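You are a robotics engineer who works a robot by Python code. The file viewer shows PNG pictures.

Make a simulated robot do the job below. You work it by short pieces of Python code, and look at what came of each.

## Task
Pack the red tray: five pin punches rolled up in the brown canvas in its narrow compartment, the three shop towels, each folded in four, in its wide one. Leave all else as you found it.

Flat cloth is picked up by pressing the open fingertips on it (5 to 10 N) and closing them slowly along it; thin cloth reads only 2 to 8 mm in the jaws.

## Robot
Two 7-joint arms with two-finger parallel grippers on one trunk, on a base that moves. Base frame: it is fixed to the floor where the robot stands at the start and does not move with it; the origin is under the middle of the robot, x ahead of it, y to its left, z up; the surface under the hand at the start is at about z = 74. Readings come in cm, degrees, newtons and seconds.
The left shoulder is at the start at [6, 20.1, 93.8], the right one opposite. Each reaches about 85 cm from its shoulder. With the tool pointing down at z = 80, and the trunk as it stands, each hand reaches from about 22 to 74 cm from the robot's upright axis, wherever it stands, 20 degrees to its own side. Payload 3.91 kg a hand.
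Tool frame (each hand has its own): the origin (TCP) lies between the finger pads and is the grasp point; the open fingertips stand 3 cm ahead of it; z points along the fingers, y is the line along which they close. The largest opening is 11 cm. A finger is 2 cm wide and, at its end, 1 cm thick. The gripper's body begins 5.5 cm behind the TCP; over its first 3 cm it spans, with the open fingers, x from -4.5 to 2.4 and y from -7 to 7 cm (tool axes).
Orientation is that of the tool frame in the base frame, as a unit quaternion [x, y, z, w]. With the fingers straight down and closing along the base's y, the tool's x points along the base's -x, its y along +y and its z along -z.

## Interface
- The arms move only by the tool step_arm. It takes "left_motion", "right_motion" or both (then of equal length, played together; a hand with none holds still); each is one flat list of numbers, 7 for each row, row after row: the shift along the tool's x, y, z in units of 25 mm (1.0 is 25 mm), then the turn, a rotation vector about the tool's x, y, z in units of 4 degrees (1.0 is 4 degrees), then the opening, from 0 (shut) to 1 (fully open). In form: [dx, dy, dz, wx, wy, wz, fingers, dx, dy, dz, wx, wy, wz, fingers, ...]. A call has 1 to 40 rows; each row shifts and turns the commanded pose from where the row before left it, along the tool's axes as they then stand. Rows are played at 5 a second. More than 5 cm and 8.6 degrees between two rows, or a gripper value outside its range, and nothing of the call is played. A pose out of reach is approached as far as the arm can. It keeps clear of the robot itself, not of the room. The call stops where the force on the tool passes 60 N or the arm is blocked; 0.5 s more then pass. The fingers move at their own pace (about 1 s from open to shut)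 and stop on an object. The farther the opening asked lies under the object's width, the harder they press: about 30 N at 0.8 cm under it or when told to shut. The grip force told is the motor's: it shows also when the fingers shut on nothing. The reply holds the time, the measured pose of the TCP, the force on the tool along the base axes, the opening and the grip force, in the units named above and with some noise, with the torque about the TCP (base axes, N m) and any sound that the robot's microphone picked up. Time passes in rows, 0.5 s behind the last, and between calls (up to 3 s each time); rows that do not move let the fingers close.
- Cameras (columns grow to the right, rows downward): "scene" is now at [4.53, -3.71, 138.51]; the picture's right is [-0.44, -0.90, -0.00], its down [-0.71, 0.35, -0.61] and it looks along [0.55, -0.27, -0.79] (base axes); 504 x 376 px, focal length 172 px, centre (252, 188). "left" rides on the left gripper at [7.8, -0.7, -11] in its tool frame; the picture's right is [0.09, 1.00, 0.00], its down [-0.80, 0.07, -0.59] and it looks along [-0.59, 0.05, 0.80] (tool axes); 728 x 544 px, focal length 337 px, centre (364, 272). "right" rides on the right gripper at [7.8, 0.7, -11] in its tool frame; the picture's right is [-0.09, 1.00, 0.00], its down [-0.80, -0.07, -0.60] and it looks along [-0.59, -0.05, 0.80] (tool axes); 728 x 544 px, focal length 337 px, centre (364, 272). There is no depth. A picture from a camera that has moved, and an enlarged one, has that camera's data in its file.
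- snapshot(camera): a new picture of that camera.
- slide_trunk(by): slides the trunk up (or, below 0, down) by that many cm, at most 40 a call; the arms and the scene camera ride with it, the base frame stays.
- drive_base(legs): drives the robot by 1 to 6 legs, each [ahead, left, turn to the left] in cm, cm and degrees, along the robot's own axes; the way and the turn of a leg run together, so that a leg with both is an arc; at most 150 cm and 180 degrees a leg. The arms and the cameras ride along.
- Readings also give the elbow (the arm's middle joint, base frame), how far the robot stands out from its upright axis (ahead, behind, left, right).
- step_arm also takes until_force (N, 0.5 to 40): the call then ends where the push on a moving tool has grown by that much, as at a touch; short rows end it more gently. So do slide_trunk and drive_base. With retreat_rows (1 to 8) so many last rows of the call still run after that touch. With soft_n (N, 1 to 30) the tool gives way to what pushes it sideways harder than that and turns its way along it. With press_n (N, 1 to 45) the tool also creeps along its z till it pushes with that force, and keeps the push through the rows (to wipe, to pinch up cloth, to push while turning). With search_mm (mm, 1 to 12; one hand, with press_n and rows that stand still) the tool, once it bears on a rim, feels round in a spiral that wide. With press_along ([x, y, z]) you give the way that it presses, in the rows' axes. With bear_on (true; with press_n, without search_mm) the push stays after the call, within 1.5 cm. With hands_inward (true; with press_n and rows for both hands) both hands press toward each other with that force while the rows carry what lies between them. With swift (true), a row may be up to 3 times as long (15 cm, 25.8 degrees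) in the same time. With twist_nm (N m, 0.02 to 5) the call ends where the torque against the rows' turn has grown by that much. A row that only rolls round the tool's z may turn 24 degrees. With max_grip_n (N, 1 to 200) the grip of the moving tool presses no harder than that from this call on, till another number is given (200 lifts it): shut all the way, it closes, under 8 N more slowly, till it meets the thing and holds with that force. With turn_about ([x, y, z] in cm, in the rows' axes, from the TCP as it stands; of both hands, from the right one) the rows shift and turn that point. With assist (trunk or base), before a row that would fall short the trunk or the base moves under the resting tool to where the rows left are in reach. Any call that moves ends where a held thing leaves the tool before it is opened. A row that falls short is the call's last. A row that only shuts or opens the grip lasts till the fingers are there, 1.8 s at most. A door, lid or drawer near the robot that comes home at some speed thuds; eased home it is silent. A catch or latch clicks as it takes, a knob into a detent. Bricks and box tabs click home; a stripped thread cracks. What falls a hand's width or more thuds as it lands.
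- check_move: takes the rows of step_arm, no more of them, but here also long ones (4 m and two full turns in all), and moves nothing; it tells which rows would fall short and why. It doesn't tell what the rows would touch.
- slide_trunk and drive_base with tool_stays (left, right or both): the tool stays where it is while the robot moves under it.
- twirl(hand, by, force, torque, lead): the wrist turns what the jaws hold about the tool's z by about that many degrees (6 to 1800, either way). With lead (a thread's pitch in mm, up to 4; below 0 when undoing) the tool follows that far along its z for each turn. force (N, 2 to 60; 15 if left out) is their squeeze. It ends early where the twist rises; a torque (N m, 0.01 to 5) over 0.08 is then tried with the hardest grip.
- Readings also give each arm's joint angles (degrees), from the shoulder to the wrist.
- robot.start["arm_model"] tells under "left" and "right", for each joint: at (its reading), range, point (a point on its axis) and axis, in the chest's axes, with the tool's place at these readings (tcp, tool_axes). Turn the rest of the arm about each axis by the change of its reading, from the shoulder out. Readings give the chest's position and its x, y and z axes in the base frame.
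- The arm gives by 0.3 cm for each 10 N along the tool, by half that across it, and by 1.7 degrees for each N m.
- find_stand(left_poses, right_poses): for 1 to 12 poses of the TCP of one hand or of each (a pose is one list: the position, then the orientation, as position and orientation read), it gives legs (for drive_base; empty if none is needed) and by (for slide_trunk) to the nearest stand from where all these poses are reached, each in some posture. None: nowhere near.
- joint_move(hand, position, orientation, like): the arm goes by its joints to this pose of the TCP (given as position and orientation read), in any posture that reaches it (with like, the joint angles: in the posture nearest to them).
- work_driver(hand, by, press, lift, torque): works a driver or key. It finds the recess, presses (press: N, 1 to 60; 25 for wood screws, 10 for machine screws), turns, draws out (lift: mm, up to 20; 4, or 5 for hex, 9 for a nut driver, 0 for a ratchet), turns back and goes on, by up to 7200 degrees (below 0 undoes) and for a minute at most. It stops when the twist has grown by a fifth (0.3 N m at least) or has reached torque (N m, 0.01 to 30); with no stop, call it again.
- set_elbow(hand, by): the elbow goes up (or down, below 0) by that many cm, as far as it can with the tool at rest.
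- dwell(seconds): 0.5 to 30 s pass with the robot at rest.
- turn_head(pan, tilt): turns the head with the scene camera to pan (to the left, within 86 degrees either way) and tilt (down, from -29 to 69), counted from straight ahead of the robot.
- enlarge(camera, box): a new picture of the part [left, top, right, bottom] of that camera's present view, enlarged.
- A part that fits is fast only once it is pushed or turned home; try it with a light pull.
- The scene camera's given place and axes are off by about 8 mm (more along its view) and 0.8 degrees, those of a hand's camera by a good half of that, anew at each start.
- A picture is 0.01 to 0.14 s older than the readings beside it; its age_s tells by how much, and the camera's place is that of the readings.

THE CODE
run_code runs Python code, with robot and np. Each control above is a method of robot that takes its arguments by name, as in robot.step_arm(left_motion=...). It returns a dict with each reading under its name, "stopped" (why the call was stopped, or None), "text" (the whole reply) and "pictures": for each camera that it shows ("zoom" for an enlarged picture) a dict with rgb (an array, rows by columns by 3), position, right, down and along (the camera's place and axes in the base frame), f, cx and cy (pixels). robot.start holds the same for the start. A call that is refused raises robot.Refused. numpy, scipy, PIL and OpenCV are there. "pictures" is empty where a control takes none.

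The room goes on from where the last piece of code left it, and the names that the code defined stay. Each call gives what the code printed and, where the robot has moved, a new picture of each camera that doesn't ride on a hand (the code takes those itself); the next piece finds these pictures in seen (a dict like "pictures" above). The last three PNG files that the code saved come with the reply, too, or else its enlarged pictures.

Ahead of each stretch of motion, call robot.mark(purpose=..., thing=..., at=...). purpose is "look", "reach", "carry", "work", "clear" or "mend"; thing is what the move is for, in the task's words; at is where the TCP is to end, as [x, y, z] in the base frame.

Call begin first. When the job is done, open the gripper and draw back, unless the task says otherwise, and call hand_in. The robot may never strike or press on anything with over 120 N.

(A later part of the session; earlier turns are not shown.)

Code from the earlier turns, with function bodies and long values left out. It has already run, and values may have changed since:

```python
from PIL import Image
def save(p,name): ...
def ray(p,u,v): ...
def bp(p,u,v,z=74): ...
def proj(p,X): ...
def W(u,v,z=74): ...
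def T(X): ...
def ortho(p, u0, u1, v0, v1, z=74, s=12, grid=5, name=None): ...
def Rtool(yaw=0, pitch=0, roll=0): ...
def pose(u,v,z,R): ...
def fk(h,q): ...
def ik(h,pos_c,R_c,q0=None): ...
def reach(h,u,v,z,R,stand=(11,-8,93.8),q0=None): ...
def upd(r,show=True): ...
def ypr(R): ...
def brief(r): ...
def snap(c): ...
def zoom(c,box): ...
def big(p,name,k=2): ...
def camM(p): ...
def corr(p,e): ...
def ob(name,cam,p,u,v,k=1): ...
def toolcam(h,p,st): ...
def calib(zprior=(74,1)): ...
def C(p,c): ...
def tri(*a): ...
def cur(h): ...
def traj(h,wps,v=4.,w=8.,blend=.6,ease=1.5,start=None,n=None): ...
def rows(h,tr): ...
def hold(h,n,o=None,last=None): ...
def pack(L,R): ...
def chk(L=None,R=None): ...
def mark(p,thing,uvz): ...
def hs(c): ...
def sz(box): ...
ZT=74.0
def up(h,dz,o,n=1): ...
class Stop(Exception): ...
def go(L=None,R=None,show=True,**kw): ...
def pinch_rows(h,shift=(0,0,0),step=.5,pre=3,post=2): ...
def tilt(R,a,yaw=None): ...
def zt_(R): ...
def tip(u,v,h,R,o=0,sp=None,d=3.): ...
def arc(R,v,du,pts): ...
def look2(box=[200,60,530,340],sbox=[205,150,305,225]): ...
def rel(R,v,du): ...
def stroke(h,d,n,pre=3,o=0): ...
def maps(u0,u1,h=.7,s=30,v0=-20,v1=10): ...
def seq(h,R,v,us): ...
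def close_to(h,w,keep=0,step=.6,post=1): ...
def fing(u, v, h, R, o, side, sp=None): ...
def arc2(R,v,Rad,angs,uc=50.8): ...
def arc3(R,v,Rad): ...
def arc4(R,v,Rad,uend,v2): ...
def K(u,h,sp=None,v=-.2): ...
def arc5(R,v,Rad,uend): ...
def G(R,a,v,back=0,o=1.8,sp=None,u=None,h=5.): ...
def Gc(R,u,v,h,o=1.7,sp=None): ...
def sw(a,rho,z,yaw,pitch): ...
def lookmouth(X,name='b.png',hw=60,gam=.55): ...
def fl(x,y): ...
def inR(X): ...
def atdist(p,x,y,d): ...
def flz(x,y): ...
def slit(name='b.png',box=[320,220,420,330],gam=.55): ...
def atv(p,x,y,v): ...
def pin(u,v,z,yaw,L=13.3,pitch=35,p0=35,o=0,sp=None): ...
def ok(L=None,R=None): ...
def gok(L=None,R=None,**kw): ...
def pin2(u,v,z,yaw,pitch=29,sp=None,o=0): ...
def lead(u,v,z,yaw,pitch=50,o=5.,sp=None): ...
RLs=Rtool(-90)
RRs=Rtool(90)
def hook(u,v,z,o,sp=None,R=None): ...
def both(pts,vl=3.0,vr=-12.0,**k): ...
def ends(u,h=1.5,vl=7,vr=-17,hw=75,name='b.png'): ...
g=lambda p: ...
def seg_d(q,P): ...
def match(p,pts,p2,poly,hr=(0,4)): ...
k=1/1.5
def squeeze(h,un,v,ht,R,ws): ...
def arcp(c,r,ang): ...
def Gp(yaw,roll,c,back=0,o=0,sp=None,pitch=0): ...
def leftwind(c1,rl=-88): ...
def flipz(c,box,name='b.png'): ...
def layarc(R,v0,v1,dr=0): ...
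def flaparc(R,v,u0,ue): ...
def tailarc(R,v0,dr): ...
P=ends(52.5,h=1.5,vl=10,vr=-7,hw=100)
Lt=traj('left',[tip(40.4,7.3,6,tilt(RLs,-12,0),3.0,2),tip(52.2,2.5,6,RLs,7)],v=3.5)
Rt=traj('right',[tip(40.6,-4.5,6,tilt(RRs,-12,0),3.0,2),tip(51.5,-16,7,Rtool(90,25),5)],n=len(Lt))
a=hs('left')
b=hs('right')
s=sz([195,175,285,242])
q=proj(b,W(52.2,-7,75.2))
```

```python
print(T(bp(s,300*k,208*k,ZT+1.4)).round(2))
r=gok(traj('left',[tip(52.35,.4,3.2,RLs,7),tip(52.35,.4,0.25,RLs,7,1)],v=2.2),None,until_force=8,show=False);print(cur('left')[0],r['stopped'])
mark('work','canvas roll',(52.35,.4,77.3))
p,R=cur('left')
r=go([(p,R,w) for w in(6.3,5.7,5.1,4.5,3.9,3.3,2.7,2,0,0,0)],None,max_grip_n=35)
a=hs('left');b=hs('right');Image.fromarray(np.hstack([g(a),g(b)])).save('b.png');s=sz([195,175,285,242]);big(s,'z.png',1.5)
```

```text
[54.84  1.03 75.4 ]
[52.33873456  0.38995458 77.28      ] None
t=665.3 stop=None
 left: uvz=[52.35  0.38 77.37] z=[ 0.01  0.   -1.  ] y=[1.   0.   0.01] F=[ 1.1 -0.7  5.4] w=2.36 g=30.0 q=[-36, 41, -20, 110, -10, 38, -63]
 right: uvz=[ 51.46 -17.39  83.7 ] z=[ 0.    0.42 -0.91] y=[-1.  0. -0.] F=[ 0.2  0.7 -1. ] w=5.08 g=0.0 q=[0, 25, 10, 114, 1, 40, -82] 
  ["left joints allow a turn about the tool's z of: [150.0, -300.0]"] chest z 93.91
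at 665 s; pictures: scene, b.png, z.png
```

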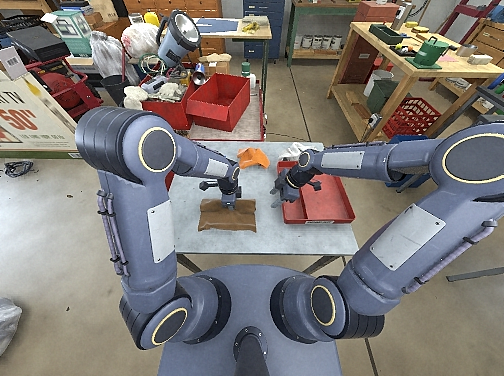

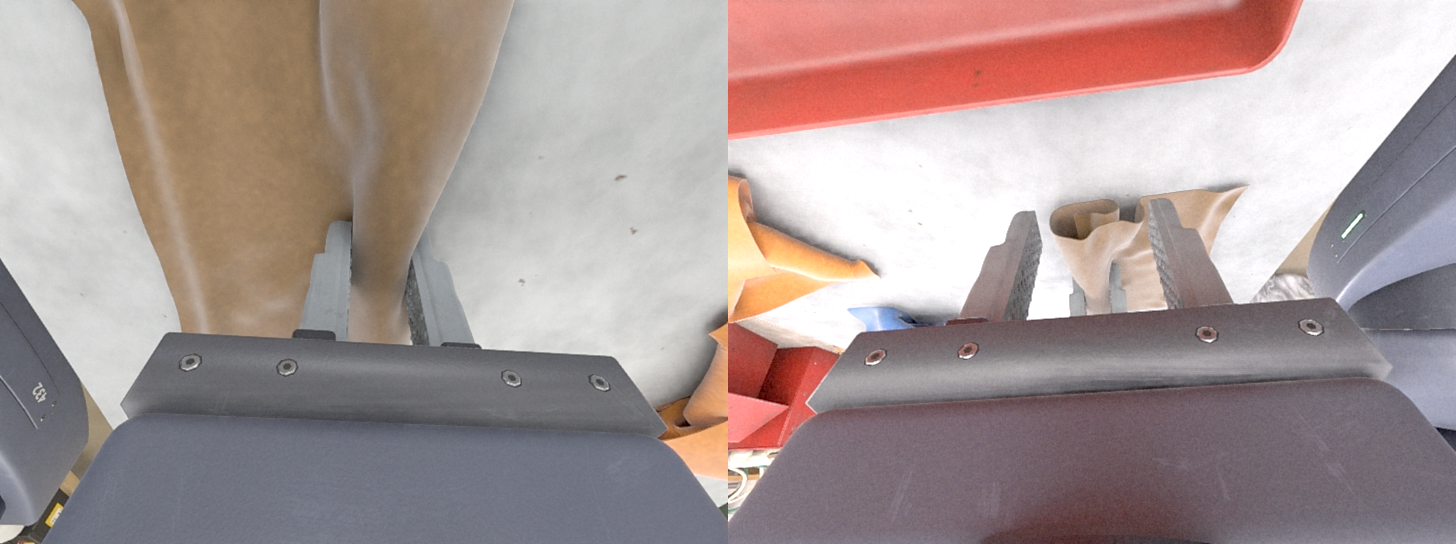

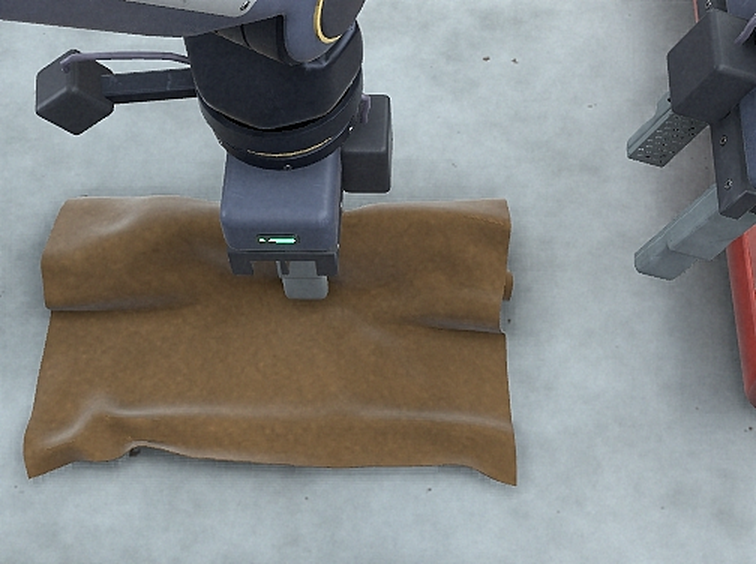

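```python
r=gok(traj('left',[tip(52.1,.4,2.9,RLs,0)],v=.5)+[tip(52.1,.4,2.9,RLs,0)]*3,None)
print(r['left_mean force'],r['left_ft_torque'])
b=hs('right');q=proj(b,W(52.2,-6,77));flipz('right',[q[0]-100,q[1]-75,q[0]+100,q[1]+75],'a.png');s=sz([195,175,285,242]);big(s,'z.png',1.5)
```

```text
t=667.4 stop=None
 left: uvz=[52.06  0.42 79.79] z=[-0.01  0.   -1.  ] y=[ 1.   -0.01 -0.01] F=[ 0.8 -0.4 -3. ] w=1.44 g=27.8 q=[-37, 37, -20, 109, -10, 43, -63]
 right: uvz=[ 51.47 -17.38  83.7 ] z=[ 0.    0.42 -0.91] y=[-1.  0. -0.] F=[ 0.4  0.7 -1. ] w=5.08 g=0.0 q=[0, 25, 10, 114, 1, 40, -82] 
  ["left joints allow a turn about the tool's z of: [150.0, -300.0]"] chest z 93.9
[0.66, -0.54, -2.93] [0.13, 0.07, -0.01]
at 667 s; pictures: scene, a.png, z.png
```

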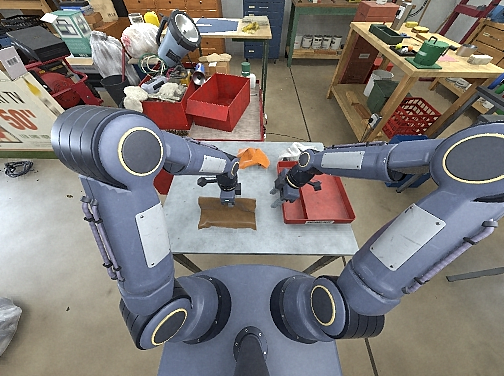

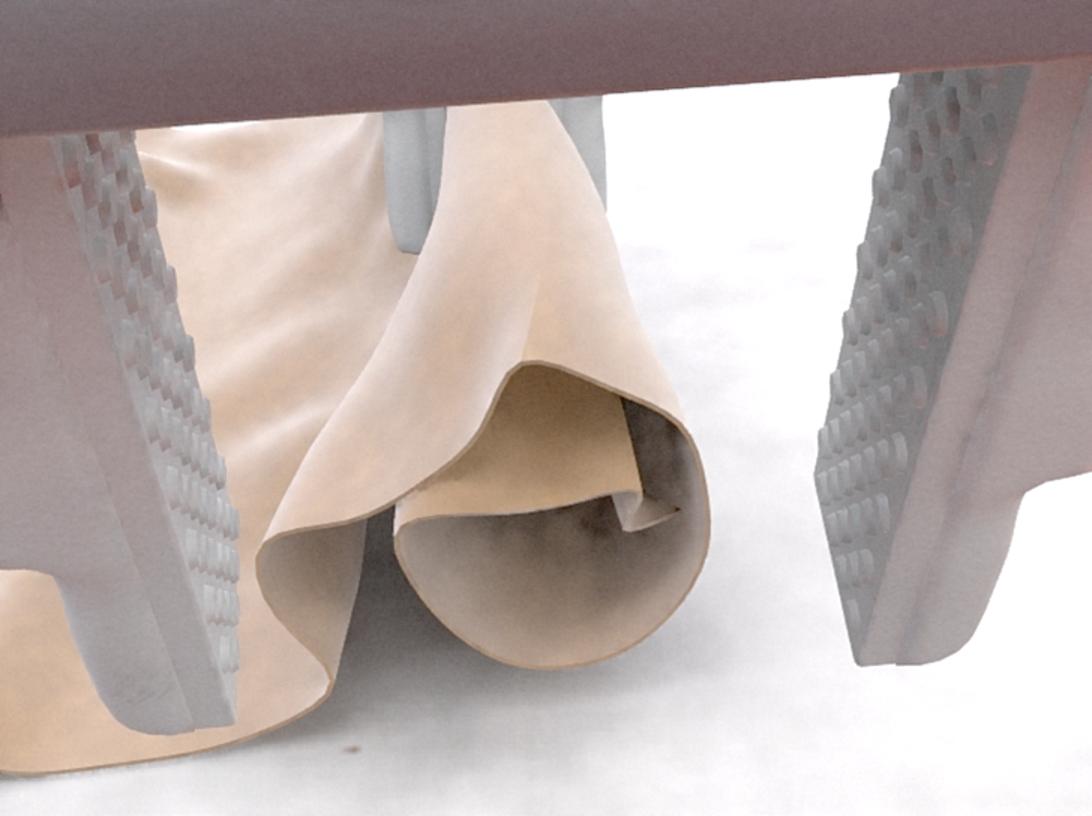

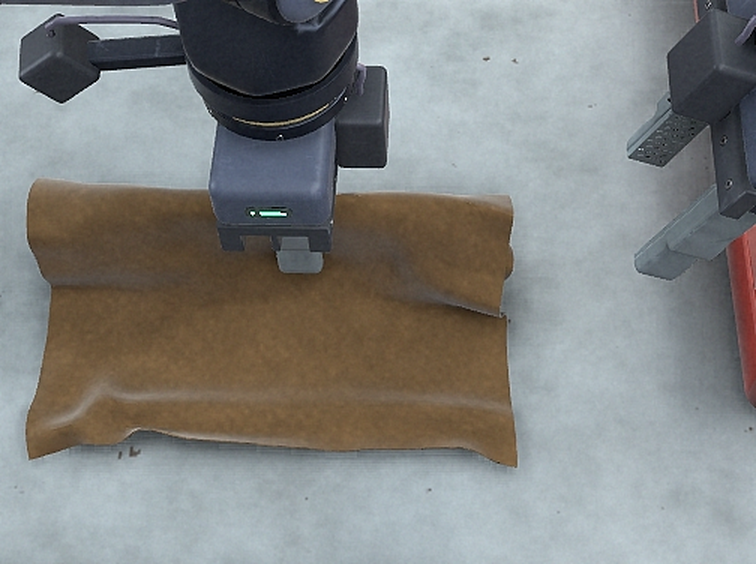

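```python
mark('mend','canvas roll',(52.1,.4,78.2))
r=go(traj('left',[tip(52.1,.4,1.0,RLs,0)],v=.3,ease=0),None,until_force=4.5)
p,R=cur('left')
Lt=[(p+[0,0,.02*i],R,w) for i,w in enumerate((2.2,3.0,3.8,4.6,5.4))]
Lt+=traj('left',[tip(52.1,.6,6,RLs,6.4,1.6),tip(52.2,12,7,Rtool(-90,12),7)],v=3,start=Lt[-1])
Rt=hold('right',5)+traj('right',[tip(52,-13,6.5,Rtool(90,30),7)],n=len(Lt)-5)
mark('reach','canvas roll',(52.2,11,78))
r=gok(Lt,Rt)
a=hs('left');b=hs('right');q=proj(b,W(52.2,-7,75.5));flipz('right',[q[0]-100,q[1]-75,q[0]+100,q[1]+75],'a.png');q=proj(a,W(52.2,11,75.5));flipz('left',[q[0]-100,q[1]-75,q[0]+100,q[1]+75],'b.png');s=sz([195,175,285,242]);big(s,'z.png',1.5)
```

```text
t=668.8 stop=stopped in row 5 (left hand): the force on the tool changed by as much as was asked; the commanded pose now lies on the row's line, as far along as the tool got
 left: uvz=[52.08  0.43 79.09] z=[ 0. -0. -1.] y=[ 1.   -0.01  0.  ] F=[ 0.7 -0.  -1.7] w=1.44 g=27.5 q=[-36, 38, -20, 110, -10, 41, -63]
 right: uvz=[ 51.48 -17.39  83.69] z=[ 0.    0.42 -0.91] y=[-1.  0. -0.] F=[ 0.3  0.5 -1. ] w=5.08 g=0.0 q=[0, 25, 10, 114, 1, 40, -82] 
  ["left joints allow a turn about the tool's z of: [150.0, -300.0]", "stopped in row 5 (left hand): the force on the tool changed by as much as was asked; the commanded pose now lies on the row's line, as far along as the tool got"] chest z 93.89
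t=673.4 stop=None
 left: uvz=[52.2  12.62 83.94] z=[-0.   -0.21 -0.98] y=[ 1.  0. -0.] F=[0.5 0.6 0.8] w=7.0 g=0.1 q=[-13, 21, -17, 111, -2, 48, -92]
 right: uvz=[ 51.99 -14.47  83.12] z=[-0.    0.5  -0.87] y=[-1. -0.  0.] F=[ 0.2  0.5 -1.3] w=6.96 g=0.0 q=[2, 28, 13, 113, 6, 37, -84] 
  ["left joints allow a turn about the tool's z of: [90.0, -320.0]", "right joints allow a turn about the tool's z of: [310.0, -150.0]"] chest z 93.9
at 673 s; pictures: scene, a.png, b.png, z.png
```

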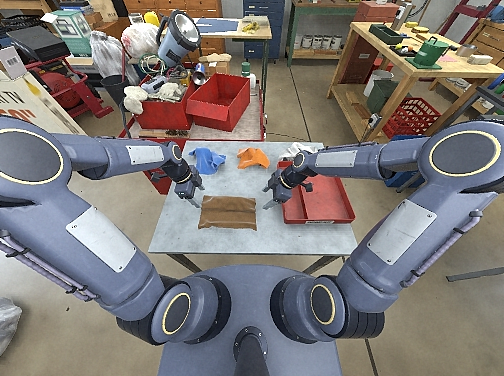

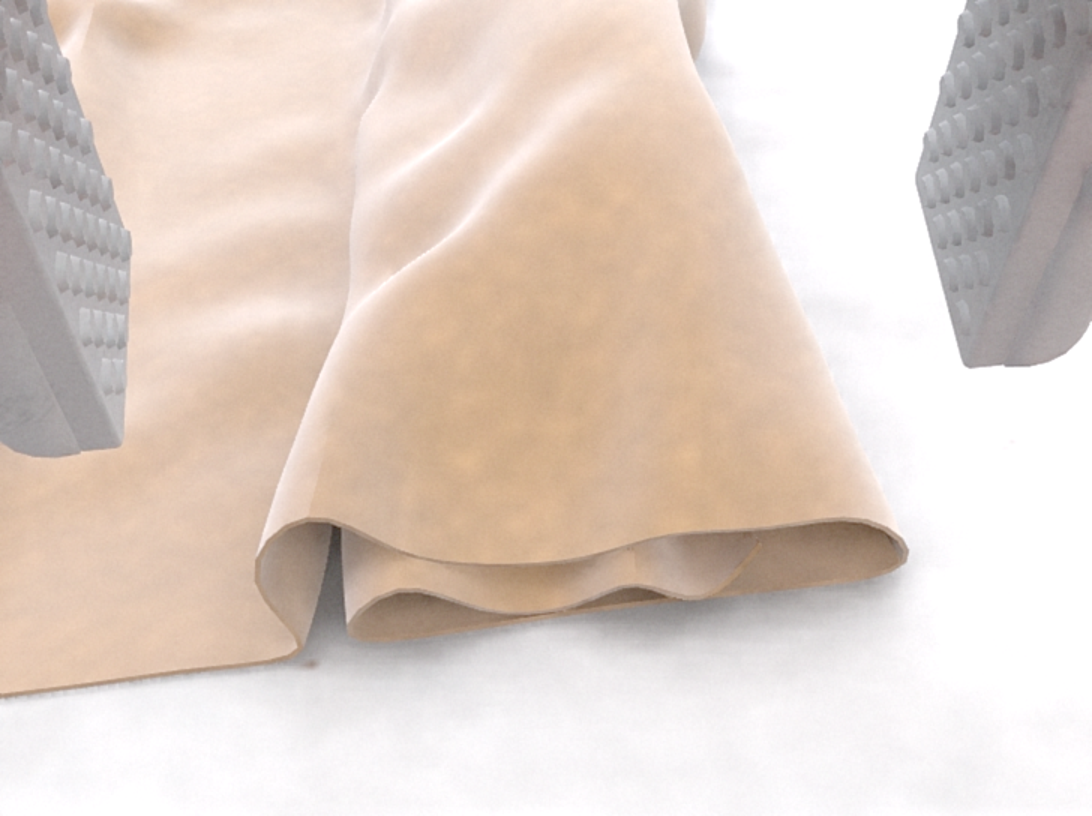

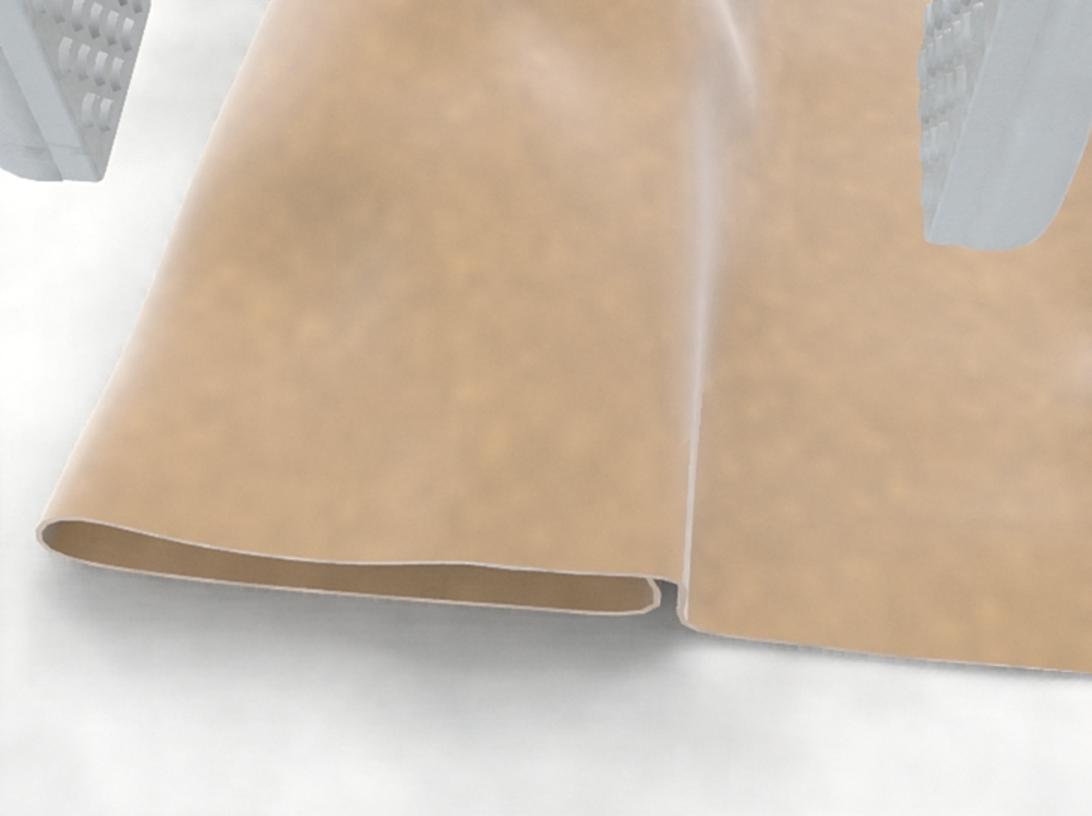

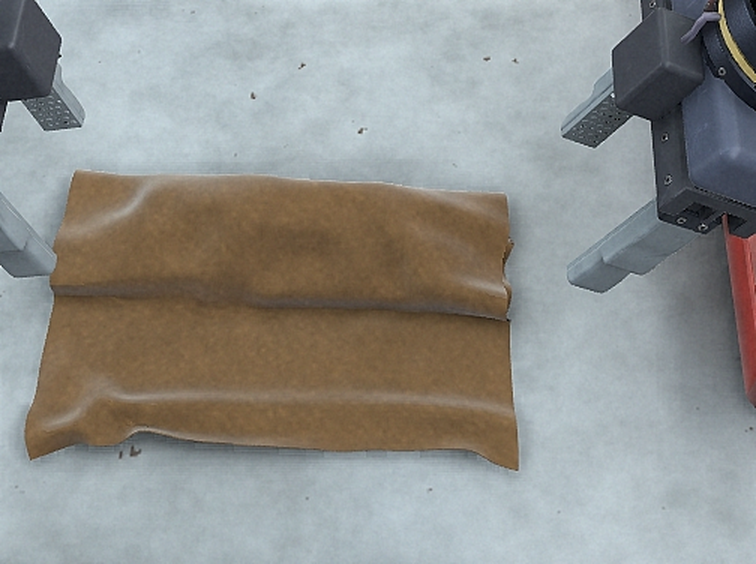

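```python
for x,y in[(30,460),(90,446),(140,432),(220,443),(330,450),(400,450),(460,449),(518,470),(150,175),(400,185),(60,295),(500,318)]: print(T(bp(s,x*k,y*k,ZT+.6)).round(1)[:2],end=' ')
mark('reach','brown canvas',(43.5,7,77.3))
Lt=traj('left',[tip(43.6,6.6,3.8,RLs,3.4)],v=3);Rt=traj('right',[tip(43.4,-5.2,3.8,RRs,3.4)],n=len(Lt))
r=gok(Lt,Rt)
a=hs('left');b=hs('right');A_=ortho(a,38,58,0,15,z=ZT+.6,s=34,grid=1);B_=ortho(b,38,58,-12,3,z=ZT+.6,s=34,grid=1);Image.fromarray(np.hstack([A_,B_])).save('a.png')
Image.fromarray(np.hstack([g(a),g(b)])).save('b.png')
```

```text
[41.6 12.6] [42.3 10. ] [43.   7.8] [42.5  3.9] [42.2 -1.2] [42.2 -4.5] [42.3 -7.3] [ 41.3 -10. ] [57.3  9.2] [56.8 -4. ] [50.2 12.7] [49.1 -9.2] t=675.1 stop=None
 left: uvz=[43.65  6.59 80.76] z=[ 0.01  0.   -1.  ] y=[1.   0.   0.01] F=[ 0.4 -0.1  0.9] w=3.4 g=0.2 q=[-37, 22, -24, 129, -18, 38, -60]
 right: uvz=[43.35 -5.19 80.82] z=[ 0.  0. -1.] y=[-1.  0. -0.] F=[ 0.   0.2 -1.5] w=3.36 g=0.1 q=[-46, 38, -5, 114, -18, 43, -33] 
  ["left joints allow a turn about the tool's z of: [130.0, -150.0]", "right joints allow a turn about the tool's z of: [150.0, -160.0]"] chest z 93.87
at 675 s; pictures: scene, a.png, b.png
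```

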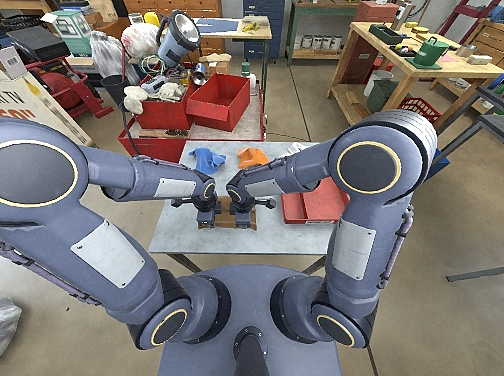

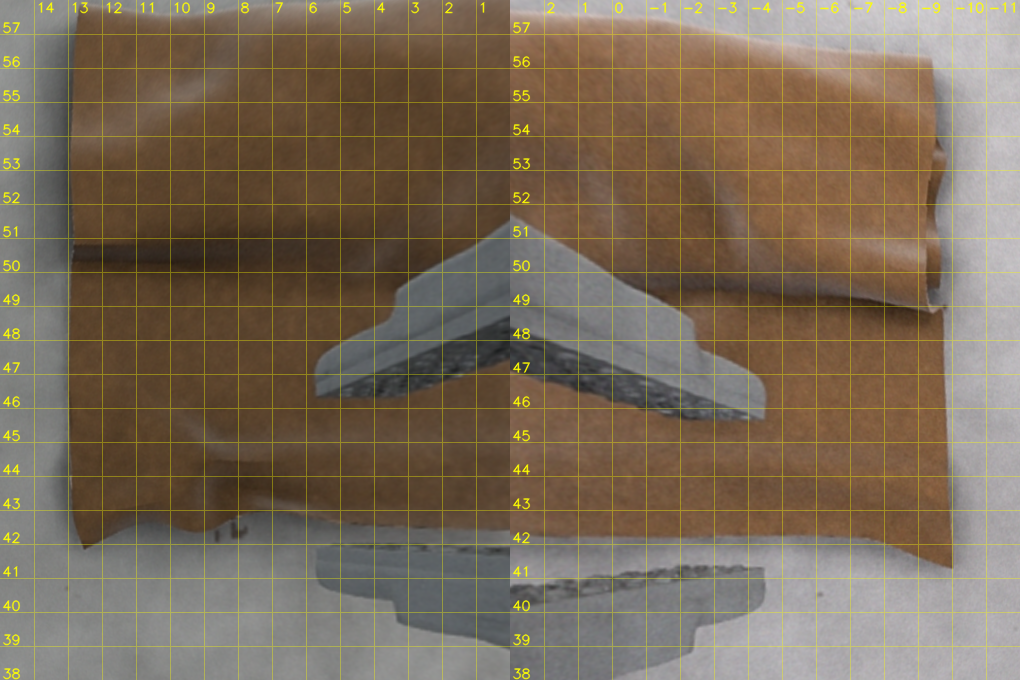

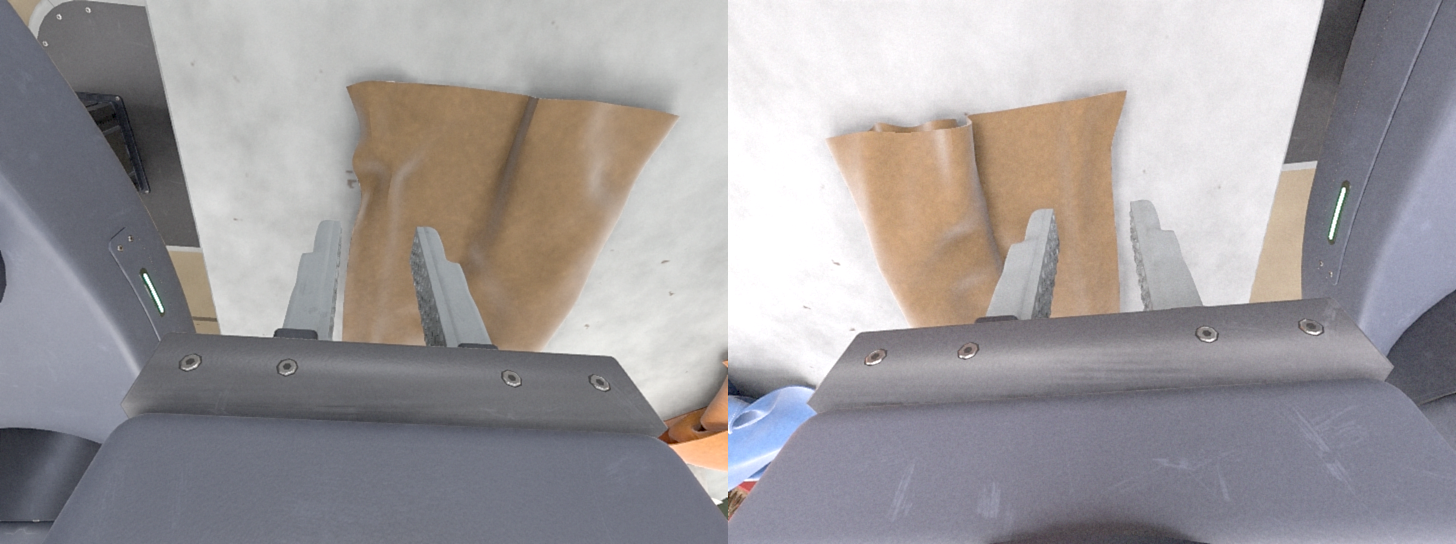

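```python
def pinch2(shL=(0,0,0),shR=(0,0,0),pn=7,hands=('left','right'),step=.6):
    Lr=pinch_rows('left',shL,step=step,pre=2,post=1) if 'left' in hands else None
    Rr=pinch_rows('right',shR,step=step,pre=2,post=1) if 'right' in hands else None
    r=go(Lr,Rr,press_n=pn,max_grip_n=200,show=False)
    r=go(up('left',.35,0,2) if Lr else None,up('right',.35,0,2) if Rr else None,show=False)
    print({h:(r[h+'_gripper_width'],r[h+'_grip_force'],cur(h)[0].round(2)) for h in hands});return r
Lt=traj('left',[tip(44.35,6.5,0.3,RLs,2.8)],v=1.3);Rt=traj('right',[tip(44.0,-5.2,0.3,RRs,2.8)],n=len(Lt))
r=gok(Lt,Rt,show=False)
mark('work','brown canvas',(45,6.5,77.1))
r=pinch2((.5,0,0),(.5,0,0))
assert .08<r['left_gripper_width']<.45 and .08<r['right_gripper_width']<.45
Lt=traj('left',[tip(45.2,6.5,4,RLs,0),tip(46.8,6.5,9.5,RLs,0),tip(47.3,6.5,13,RLs,0,1)],v=1.8);Rt=traj('right',[tip(44.9,-5.2,4,RRs,0),tip(46.5,-5.2,9.5,RRs,0),tip(47,-5.2,13,RRs,0,1)],n=len(Lt))
mark('work','brown canvas',Lt[-1][0])
r=gok(Lt,Rt)
P=ends(52.5,h=1.5,vl=11,vr=-8,hw=80);s=sz([195,175,285,242]);big(s,'z.png',1.5)
```

```text
{'left': (0.16, 26.9, array([44.78,  6.52, 77.28])), 'right': (0.2, 29.4, array([44.53, -5.14, 77.19]))}
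t=682.1 stop=None
 left: uvz=[47.24  6.45 89.97] z=[ 0. -0. -1.] y=[ 1. -0.  0.] F=[ 0.4 -0.2  0.9] w=0.16 g=27.5 q=[-38, 14, -20, 115, -17, 59, -62]
 right: uvz=[47.   -5.15 90.03] z=[-0. -0. -1.] y=[-1. -0.  0.] F=[ 0.3  0.9 -1.1] w=0.2 g=29.7 q=[-44, 31, -2, 101, -16, 62, -39] 
  ["left joints allow a turn about the tool's z of: [110.0, -150.0]", "right joints allow a turn about the tool's z of: [150.0, -160.0]"] chest z 93.87
at 682 s; pictures: scene, b.png, z.png
```

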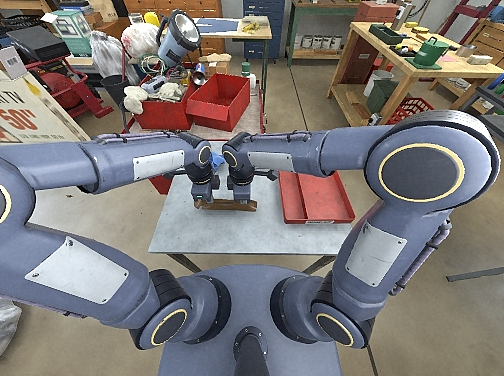

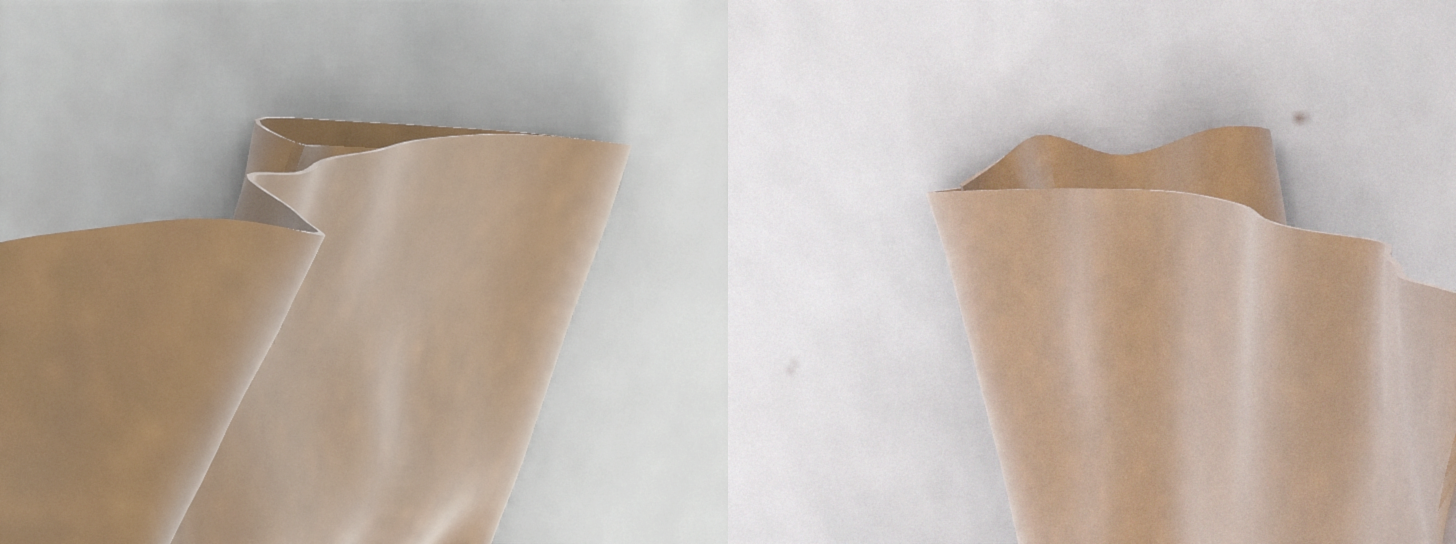

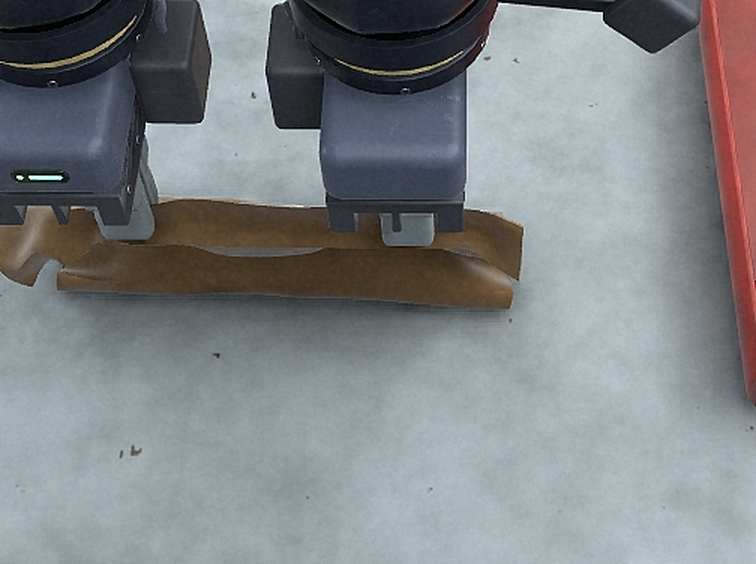

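```python
for h in (.7,1.4): print(h,'L far',T(bp(P[0],628,146,ZT+h)).round(2),T(bp(P[0],492,540,ZT+h)).round(2),'L near',T(bp(P[0],256,121,ZT+h)).round(2),'R far',T(bp(P[1],201,192,ZT+h)).round(2),T(bp(P[1],290,540,ZT+h)).round(2),'R near',T(bp(P[1],541,128,ZT+h)).round(2))
Lt=traj('left',[tip(44.6,6.6,13.9,tilt(RLs,-4,0),0)],v=.6,w=3);Rt=traj('right',[tip(44.6,-5.1,13.6,tilt(RRs,-4,0),0)],n=len(Lt))
r=gok(Lt,Rt)
P=ends(52.5,h=1.5,vl=11,vr=-8,hw=80);s=sz([195,175,285,242]);big(s,'z.png',1.5)
```

```text
0.7 L far [56.22 12.91 74.7 ] [55.89  6.98 74.7 ] L near [50.6  12.76 74.7 ] R far [54.99 -9.29 74.7 ] [55.11 -3.73 74.7 ] R near [49.56 -9.65 74.7 ]
1.4 L far [55.94 12.96 75.4 ] [55.62  7.19 75.4 ] L near [50.47 12.81 75.4 ] R far [54.77 -9.38 75.4 ] [54.87 -3.97 75.4 ] R near [49.48 -9.73 75.4 ]
t=683.9 stop=None
 left: uvz=[44.81  6.61 90.87] z=[-0.07  0.   -1.  ] y=[ 1.    0.   -0.07] F=[ 0.9 -0.1  0.9] w=0.16 g=27.5 q=[-38, 12, -19, 116, -15, 65, -62]
 right: uvz=[44.79 -5.15 90.58] z=[-0.07  0.   -1.  ] y=[-1.   -0.    0.07] F=[ 0.4  0.8 -1.6] w=0.2 g=30.0 q=[-43, 30, -1, 102, -13, 65, -39] 
  ["left joints allow a turn about the tool's z of: [110.0, -150.0]", "right joints allow a turn about the tool's z of: [150.0, -160.0]"] chest z 93.87
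at 684 s; pictures: scene, b.png, z.png
```

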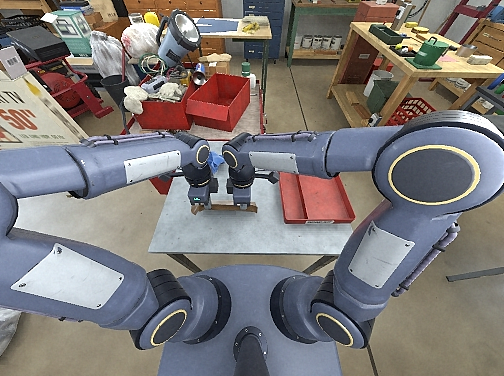

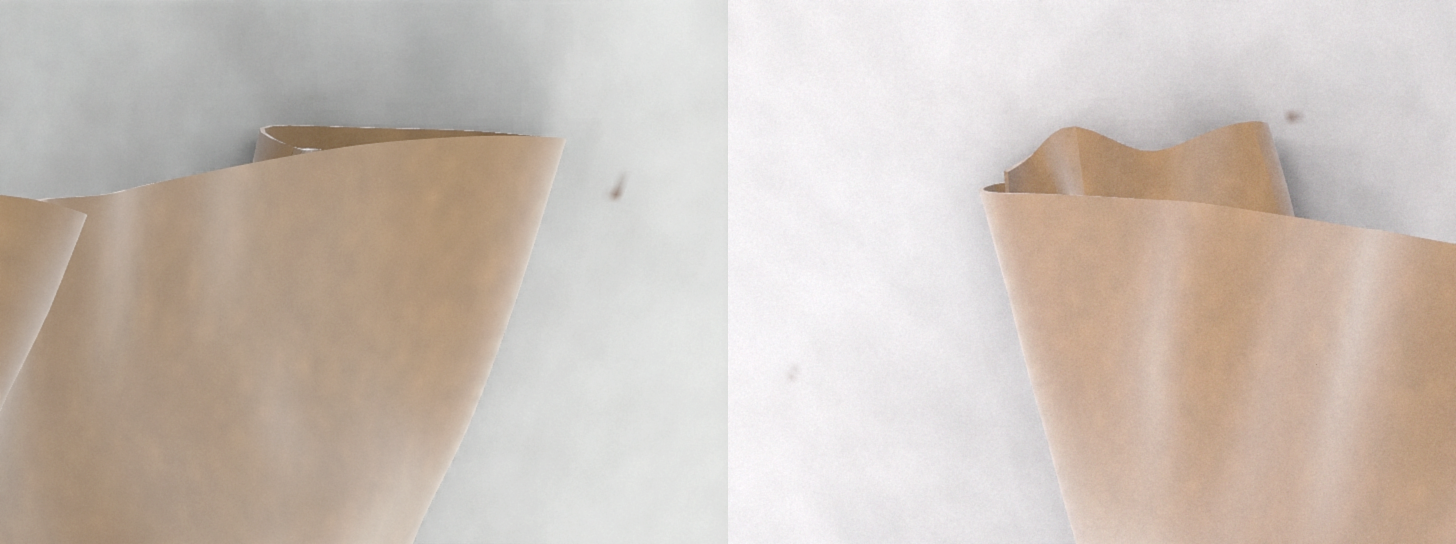

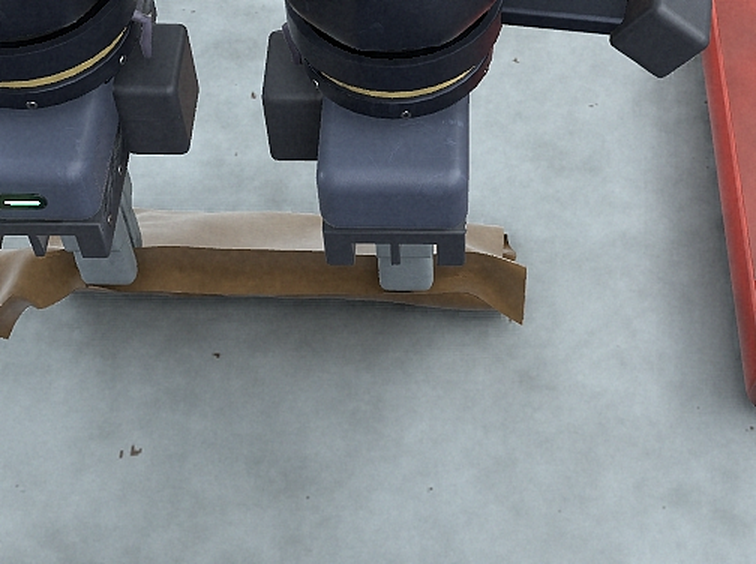

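```python
for h in (.7,1.4): print(h,'L far',T(bp(P[0],566,139,ZT+h)).round(2),T(bp(P[0],414,540,ZT+h)).round(2),'L near',T(bp(P[0],261,130,ZT+h)).round(2),'R far',T(bp(P[1],254,190,ZT+h)).round(2),T(bp(P[1],348,540,ZT+h)).round(2),'R near',T(bp(P[1],539,123,ZT+h)).round(2))
Lt=traj('left',[tip(42.0,6.6,13.6,tilt(RLs,-7,0),0)],v=.6,w=3);Rt=traj('right',[tip(42.2,-5.1,13.2,tilt(RRs,-7,0),0)],n=len(Lt))
r=gok(Lt,Rt)
P=ends(52,h=1.5,vl=11,vr=-8,hw=80);s=sz([195,175,285,242]);big(s,'z.png',1.5)
```

```text
0.7 L far [55.11 13.   74.7 ] [54.9   6.82 74.7 ] L near [50.54 12.7  74.7 ] R far [54.03 -9.26 74.7 ] [54.4  -3.65 74.7 ] R near [49.45 -9.69 74.7 ]
1.4 L far [54.83 13.05 75.4 ] [54.63  7.02 75.4 ] L near [50.38 12.76 75.4 ] R far [53.79 -9.35 75.4 ] [54.16 -3.89 75.4 ] R near [49.33 -9.77 75.4 ]
t=685.8 stop=None
 left: uvz=[42.4   6.61 90.55] z=[-0.12  0.   -0.99] y=[ 0.99 -0.   -0.12] F=[ 1.2 -0.1  1.1] w=0.16 g=27.5 q=[-38, 10, -18, 119, -14, 66, -61]
 right: uvz=[42.62 -5.03 90.15] z=[-0.12  0.   -0.99] y=[-0.99  0.    0.12] F=[ 0.3  0.6 -1.5] w=0.2 g=29.6 q=[-43, 30, 1, 104, -10, 66, -39] 
  ["left joints allow a turn about the tool's z of: [110.0, -150.0]", "right joints allow a turn about the tool's z of: [150.0, -160.0]"] chest z 93.87
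at 686 s; pictures: scene, b.png, z.png
```

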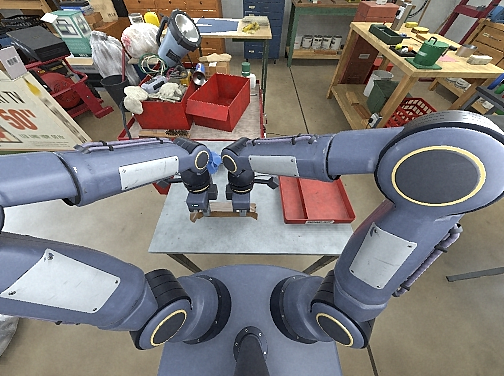

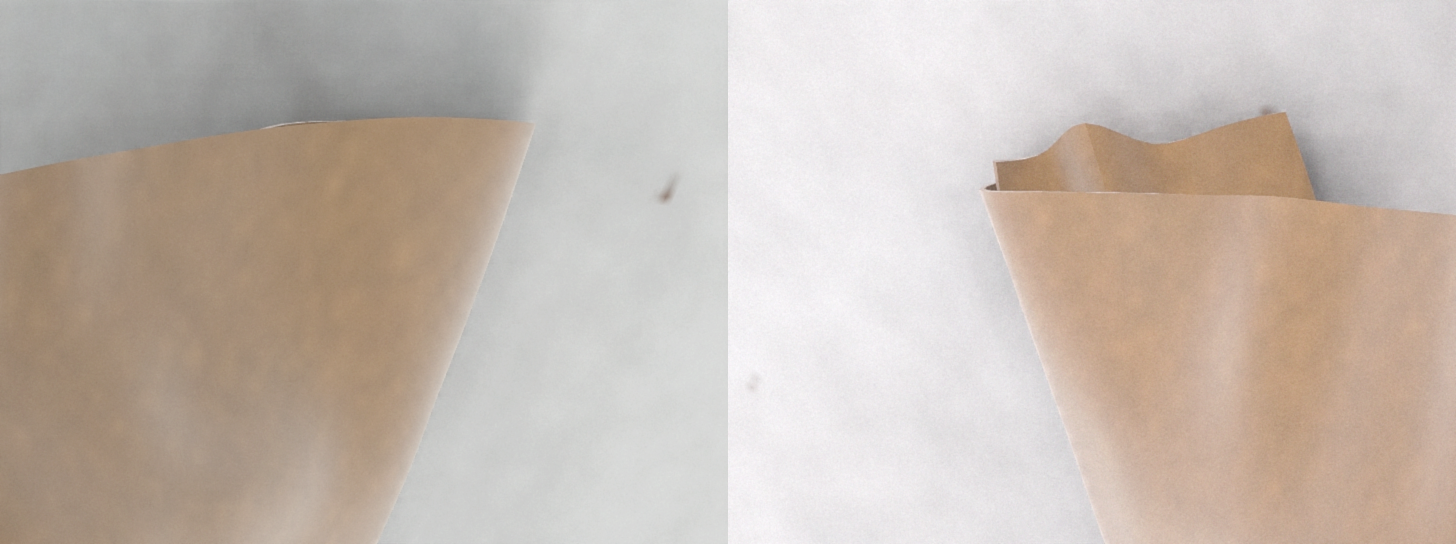

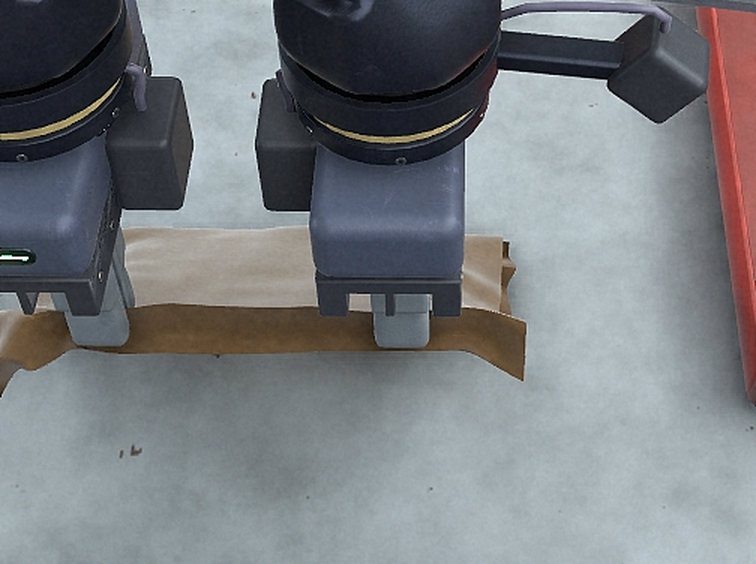

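```python
for h in (.7,1.4): print(h,'L far',T(bp(P[0],534,124,ZT+h)).round(2),T(bp(P[0],378,540,ZT+h)).round(2),'R far',T(bp(P[1],254,189,ZT+h)).round(2),T(bp(P[1],378,540,ZT+h)).round(2),'R near',T(bp(P[1],557,113,ZT+h)).round(2))
Lt=traj('left',[tip(39.2,6.6,9.2,tilt(RLs,-10,0),0),tip(37.9,6.6,5.0,tilt(RLs,-13,0),0),tip(37.9,6.6,2.0,tilt(RLs,-14,0),0)],v=1.8)
Rt=traj('right',[tip(39.3,-5.1,9.0,tilt(RRs,-10,0),0),tip(37.9,-5.1,5.0,tilt(RRs,-13,0),0),tip(37.9,-5.1,2.0,tilt(RRs,-14,0),0)],n=len(Lt))
Lt+=hold('left',3,2.8,Lt[-1]);Rt+=hold('right',3,2.8,Rt[-1])
mark('work','brown canvas',Lt[-1][0])
r=gok(Lt,Rt,show=False)
mark('reach','canvas roll',(51.8,11,77.2))
Lt=traj('left',[tip(37.7,6.6,6,tilt(RLs,-12,0),3.0,2),tip(51.8,12.5,5.5,Rtool(-90,8),7)],v=3.5)
Rt=traj('right',[tip(37.7,-5.1,6,tilt(RRs,-12,0),3.0,2),tip(51.2,-9.5,5.5,Rtool(90,8),7)],n=len(Lt))
r=gok(Lt,Rt)
a=hs('left');b=hs('right');q=proj(b,W(51.5,-7,75.5));flipz('right',[q[0]-120,q[1]-90,q[0]+120,q[1]+90],'a.png');q=proj(a,W(52,11,75.5));flipz('left',[q[0]-120,q[1]-90,q[0]+120,q[1]+90],'b.png');s=sz([195,175,285,242]);big(s,'z.png',1.5)
```

```text
0.7 L far [53.84 13.07 74.7 ] [54.03  6.86 74.7 ] R far [53.42 -9.25 74.7 ] [53.67 -3.74 74.7 ] R near [48.73 -9.73 74.7 ]
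1.4 L far [53.55 13.11 75.4 ] [53.73  7.07 75.4 ] R far [53.15 -9.33 75.4 ] [53.4  -3.98 75.4 ] R near [48.59 -9.8  75.4 ]
t=691.7 stop=None
 left: uvz=[51.82 12.74 82.42] z=[-0.   -0.14 -0.99] y=[ 1.   -0.01 -0.  ] F=[ 0.4 -0.4  0.4] w=6.96 g=0.1 q=[-18, 23, -22, 112, -5, 46, -89]
 right: uvz=[51.18 -9.96 82.49] z=[-0.    0.14 -0.99] y=[-1.    0.01  0.  ] F=[ 0.3  0.3 -1.1] w=7.0 g=0.0 q=[-29, 34, -2, 108, -14, 44, -53] 
  ["left joints allow a turn about the tool's z of: [130.0, -320.0]", "right joints allow a turn about the tool's z of: [290.0, -160.0]"] chest z 93.9
at 692 s; pictures: scene, a.png, b.png, z.png
```

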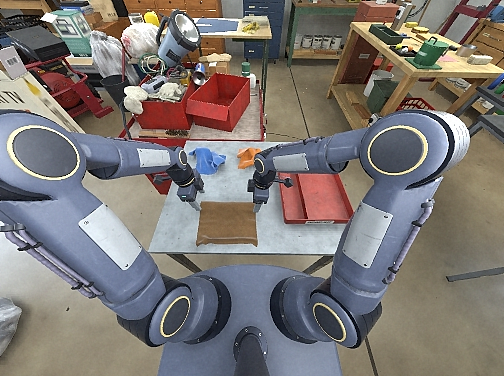

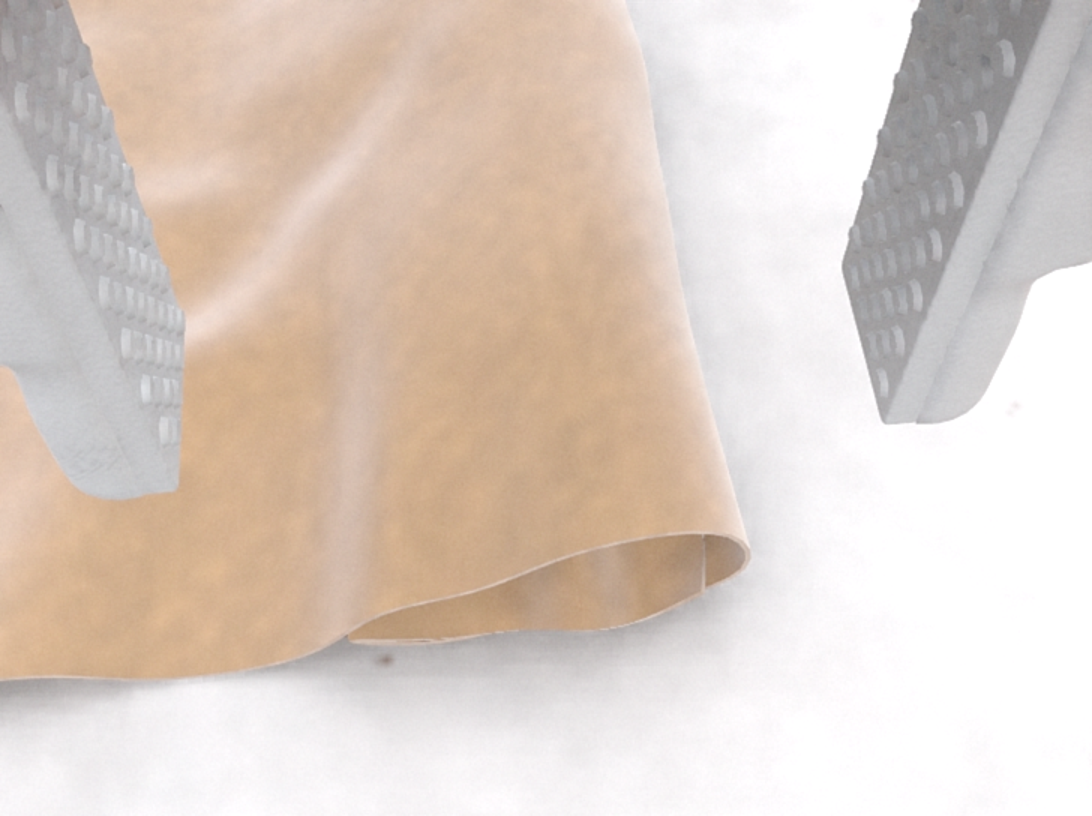

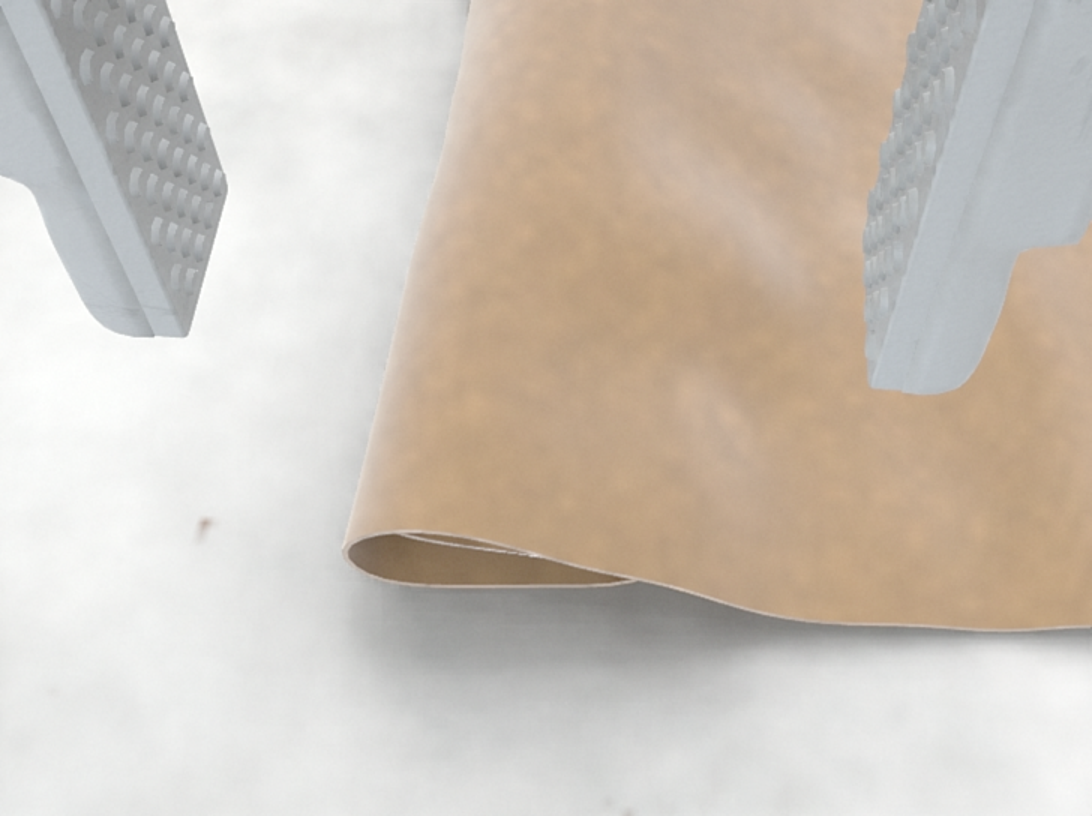

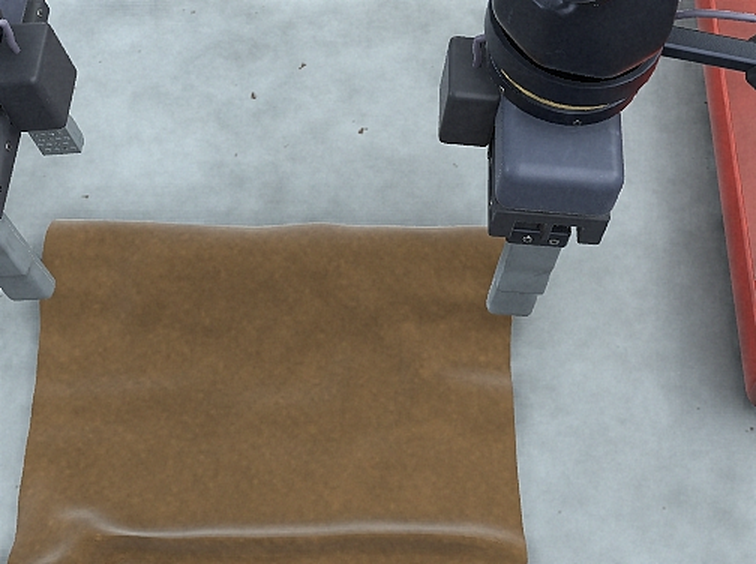

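```python
def avg(c,box,n=3):
    Z=C(zoom(c,box),c);Z=dict(Z);Z['rgb']=np.mean([Z['rgb'].astype(float)]+[zoom(c,box)['rgb'].astype(float) for i in range(n-1)],0).astype(np.uint8);return Z
aZ=avg('left',[240,130,520,340]);bZ=avg('right',[230,110,530,335])
A_=ortho(aZ,45,56,1,15,z=ZT+1.4,s=50,grid=1);B_=ortho(bZ,45,56,-12,2,z=ZT+1.4,s=50,grid=1);im=np.hstack([A_,B_]).astype(float)
Image.fromarray(np.clip((im-50)*2.2,0,255).astype(np.uint8)).save('a.png')
```

```text
at 692 s; pictures: a.png
```

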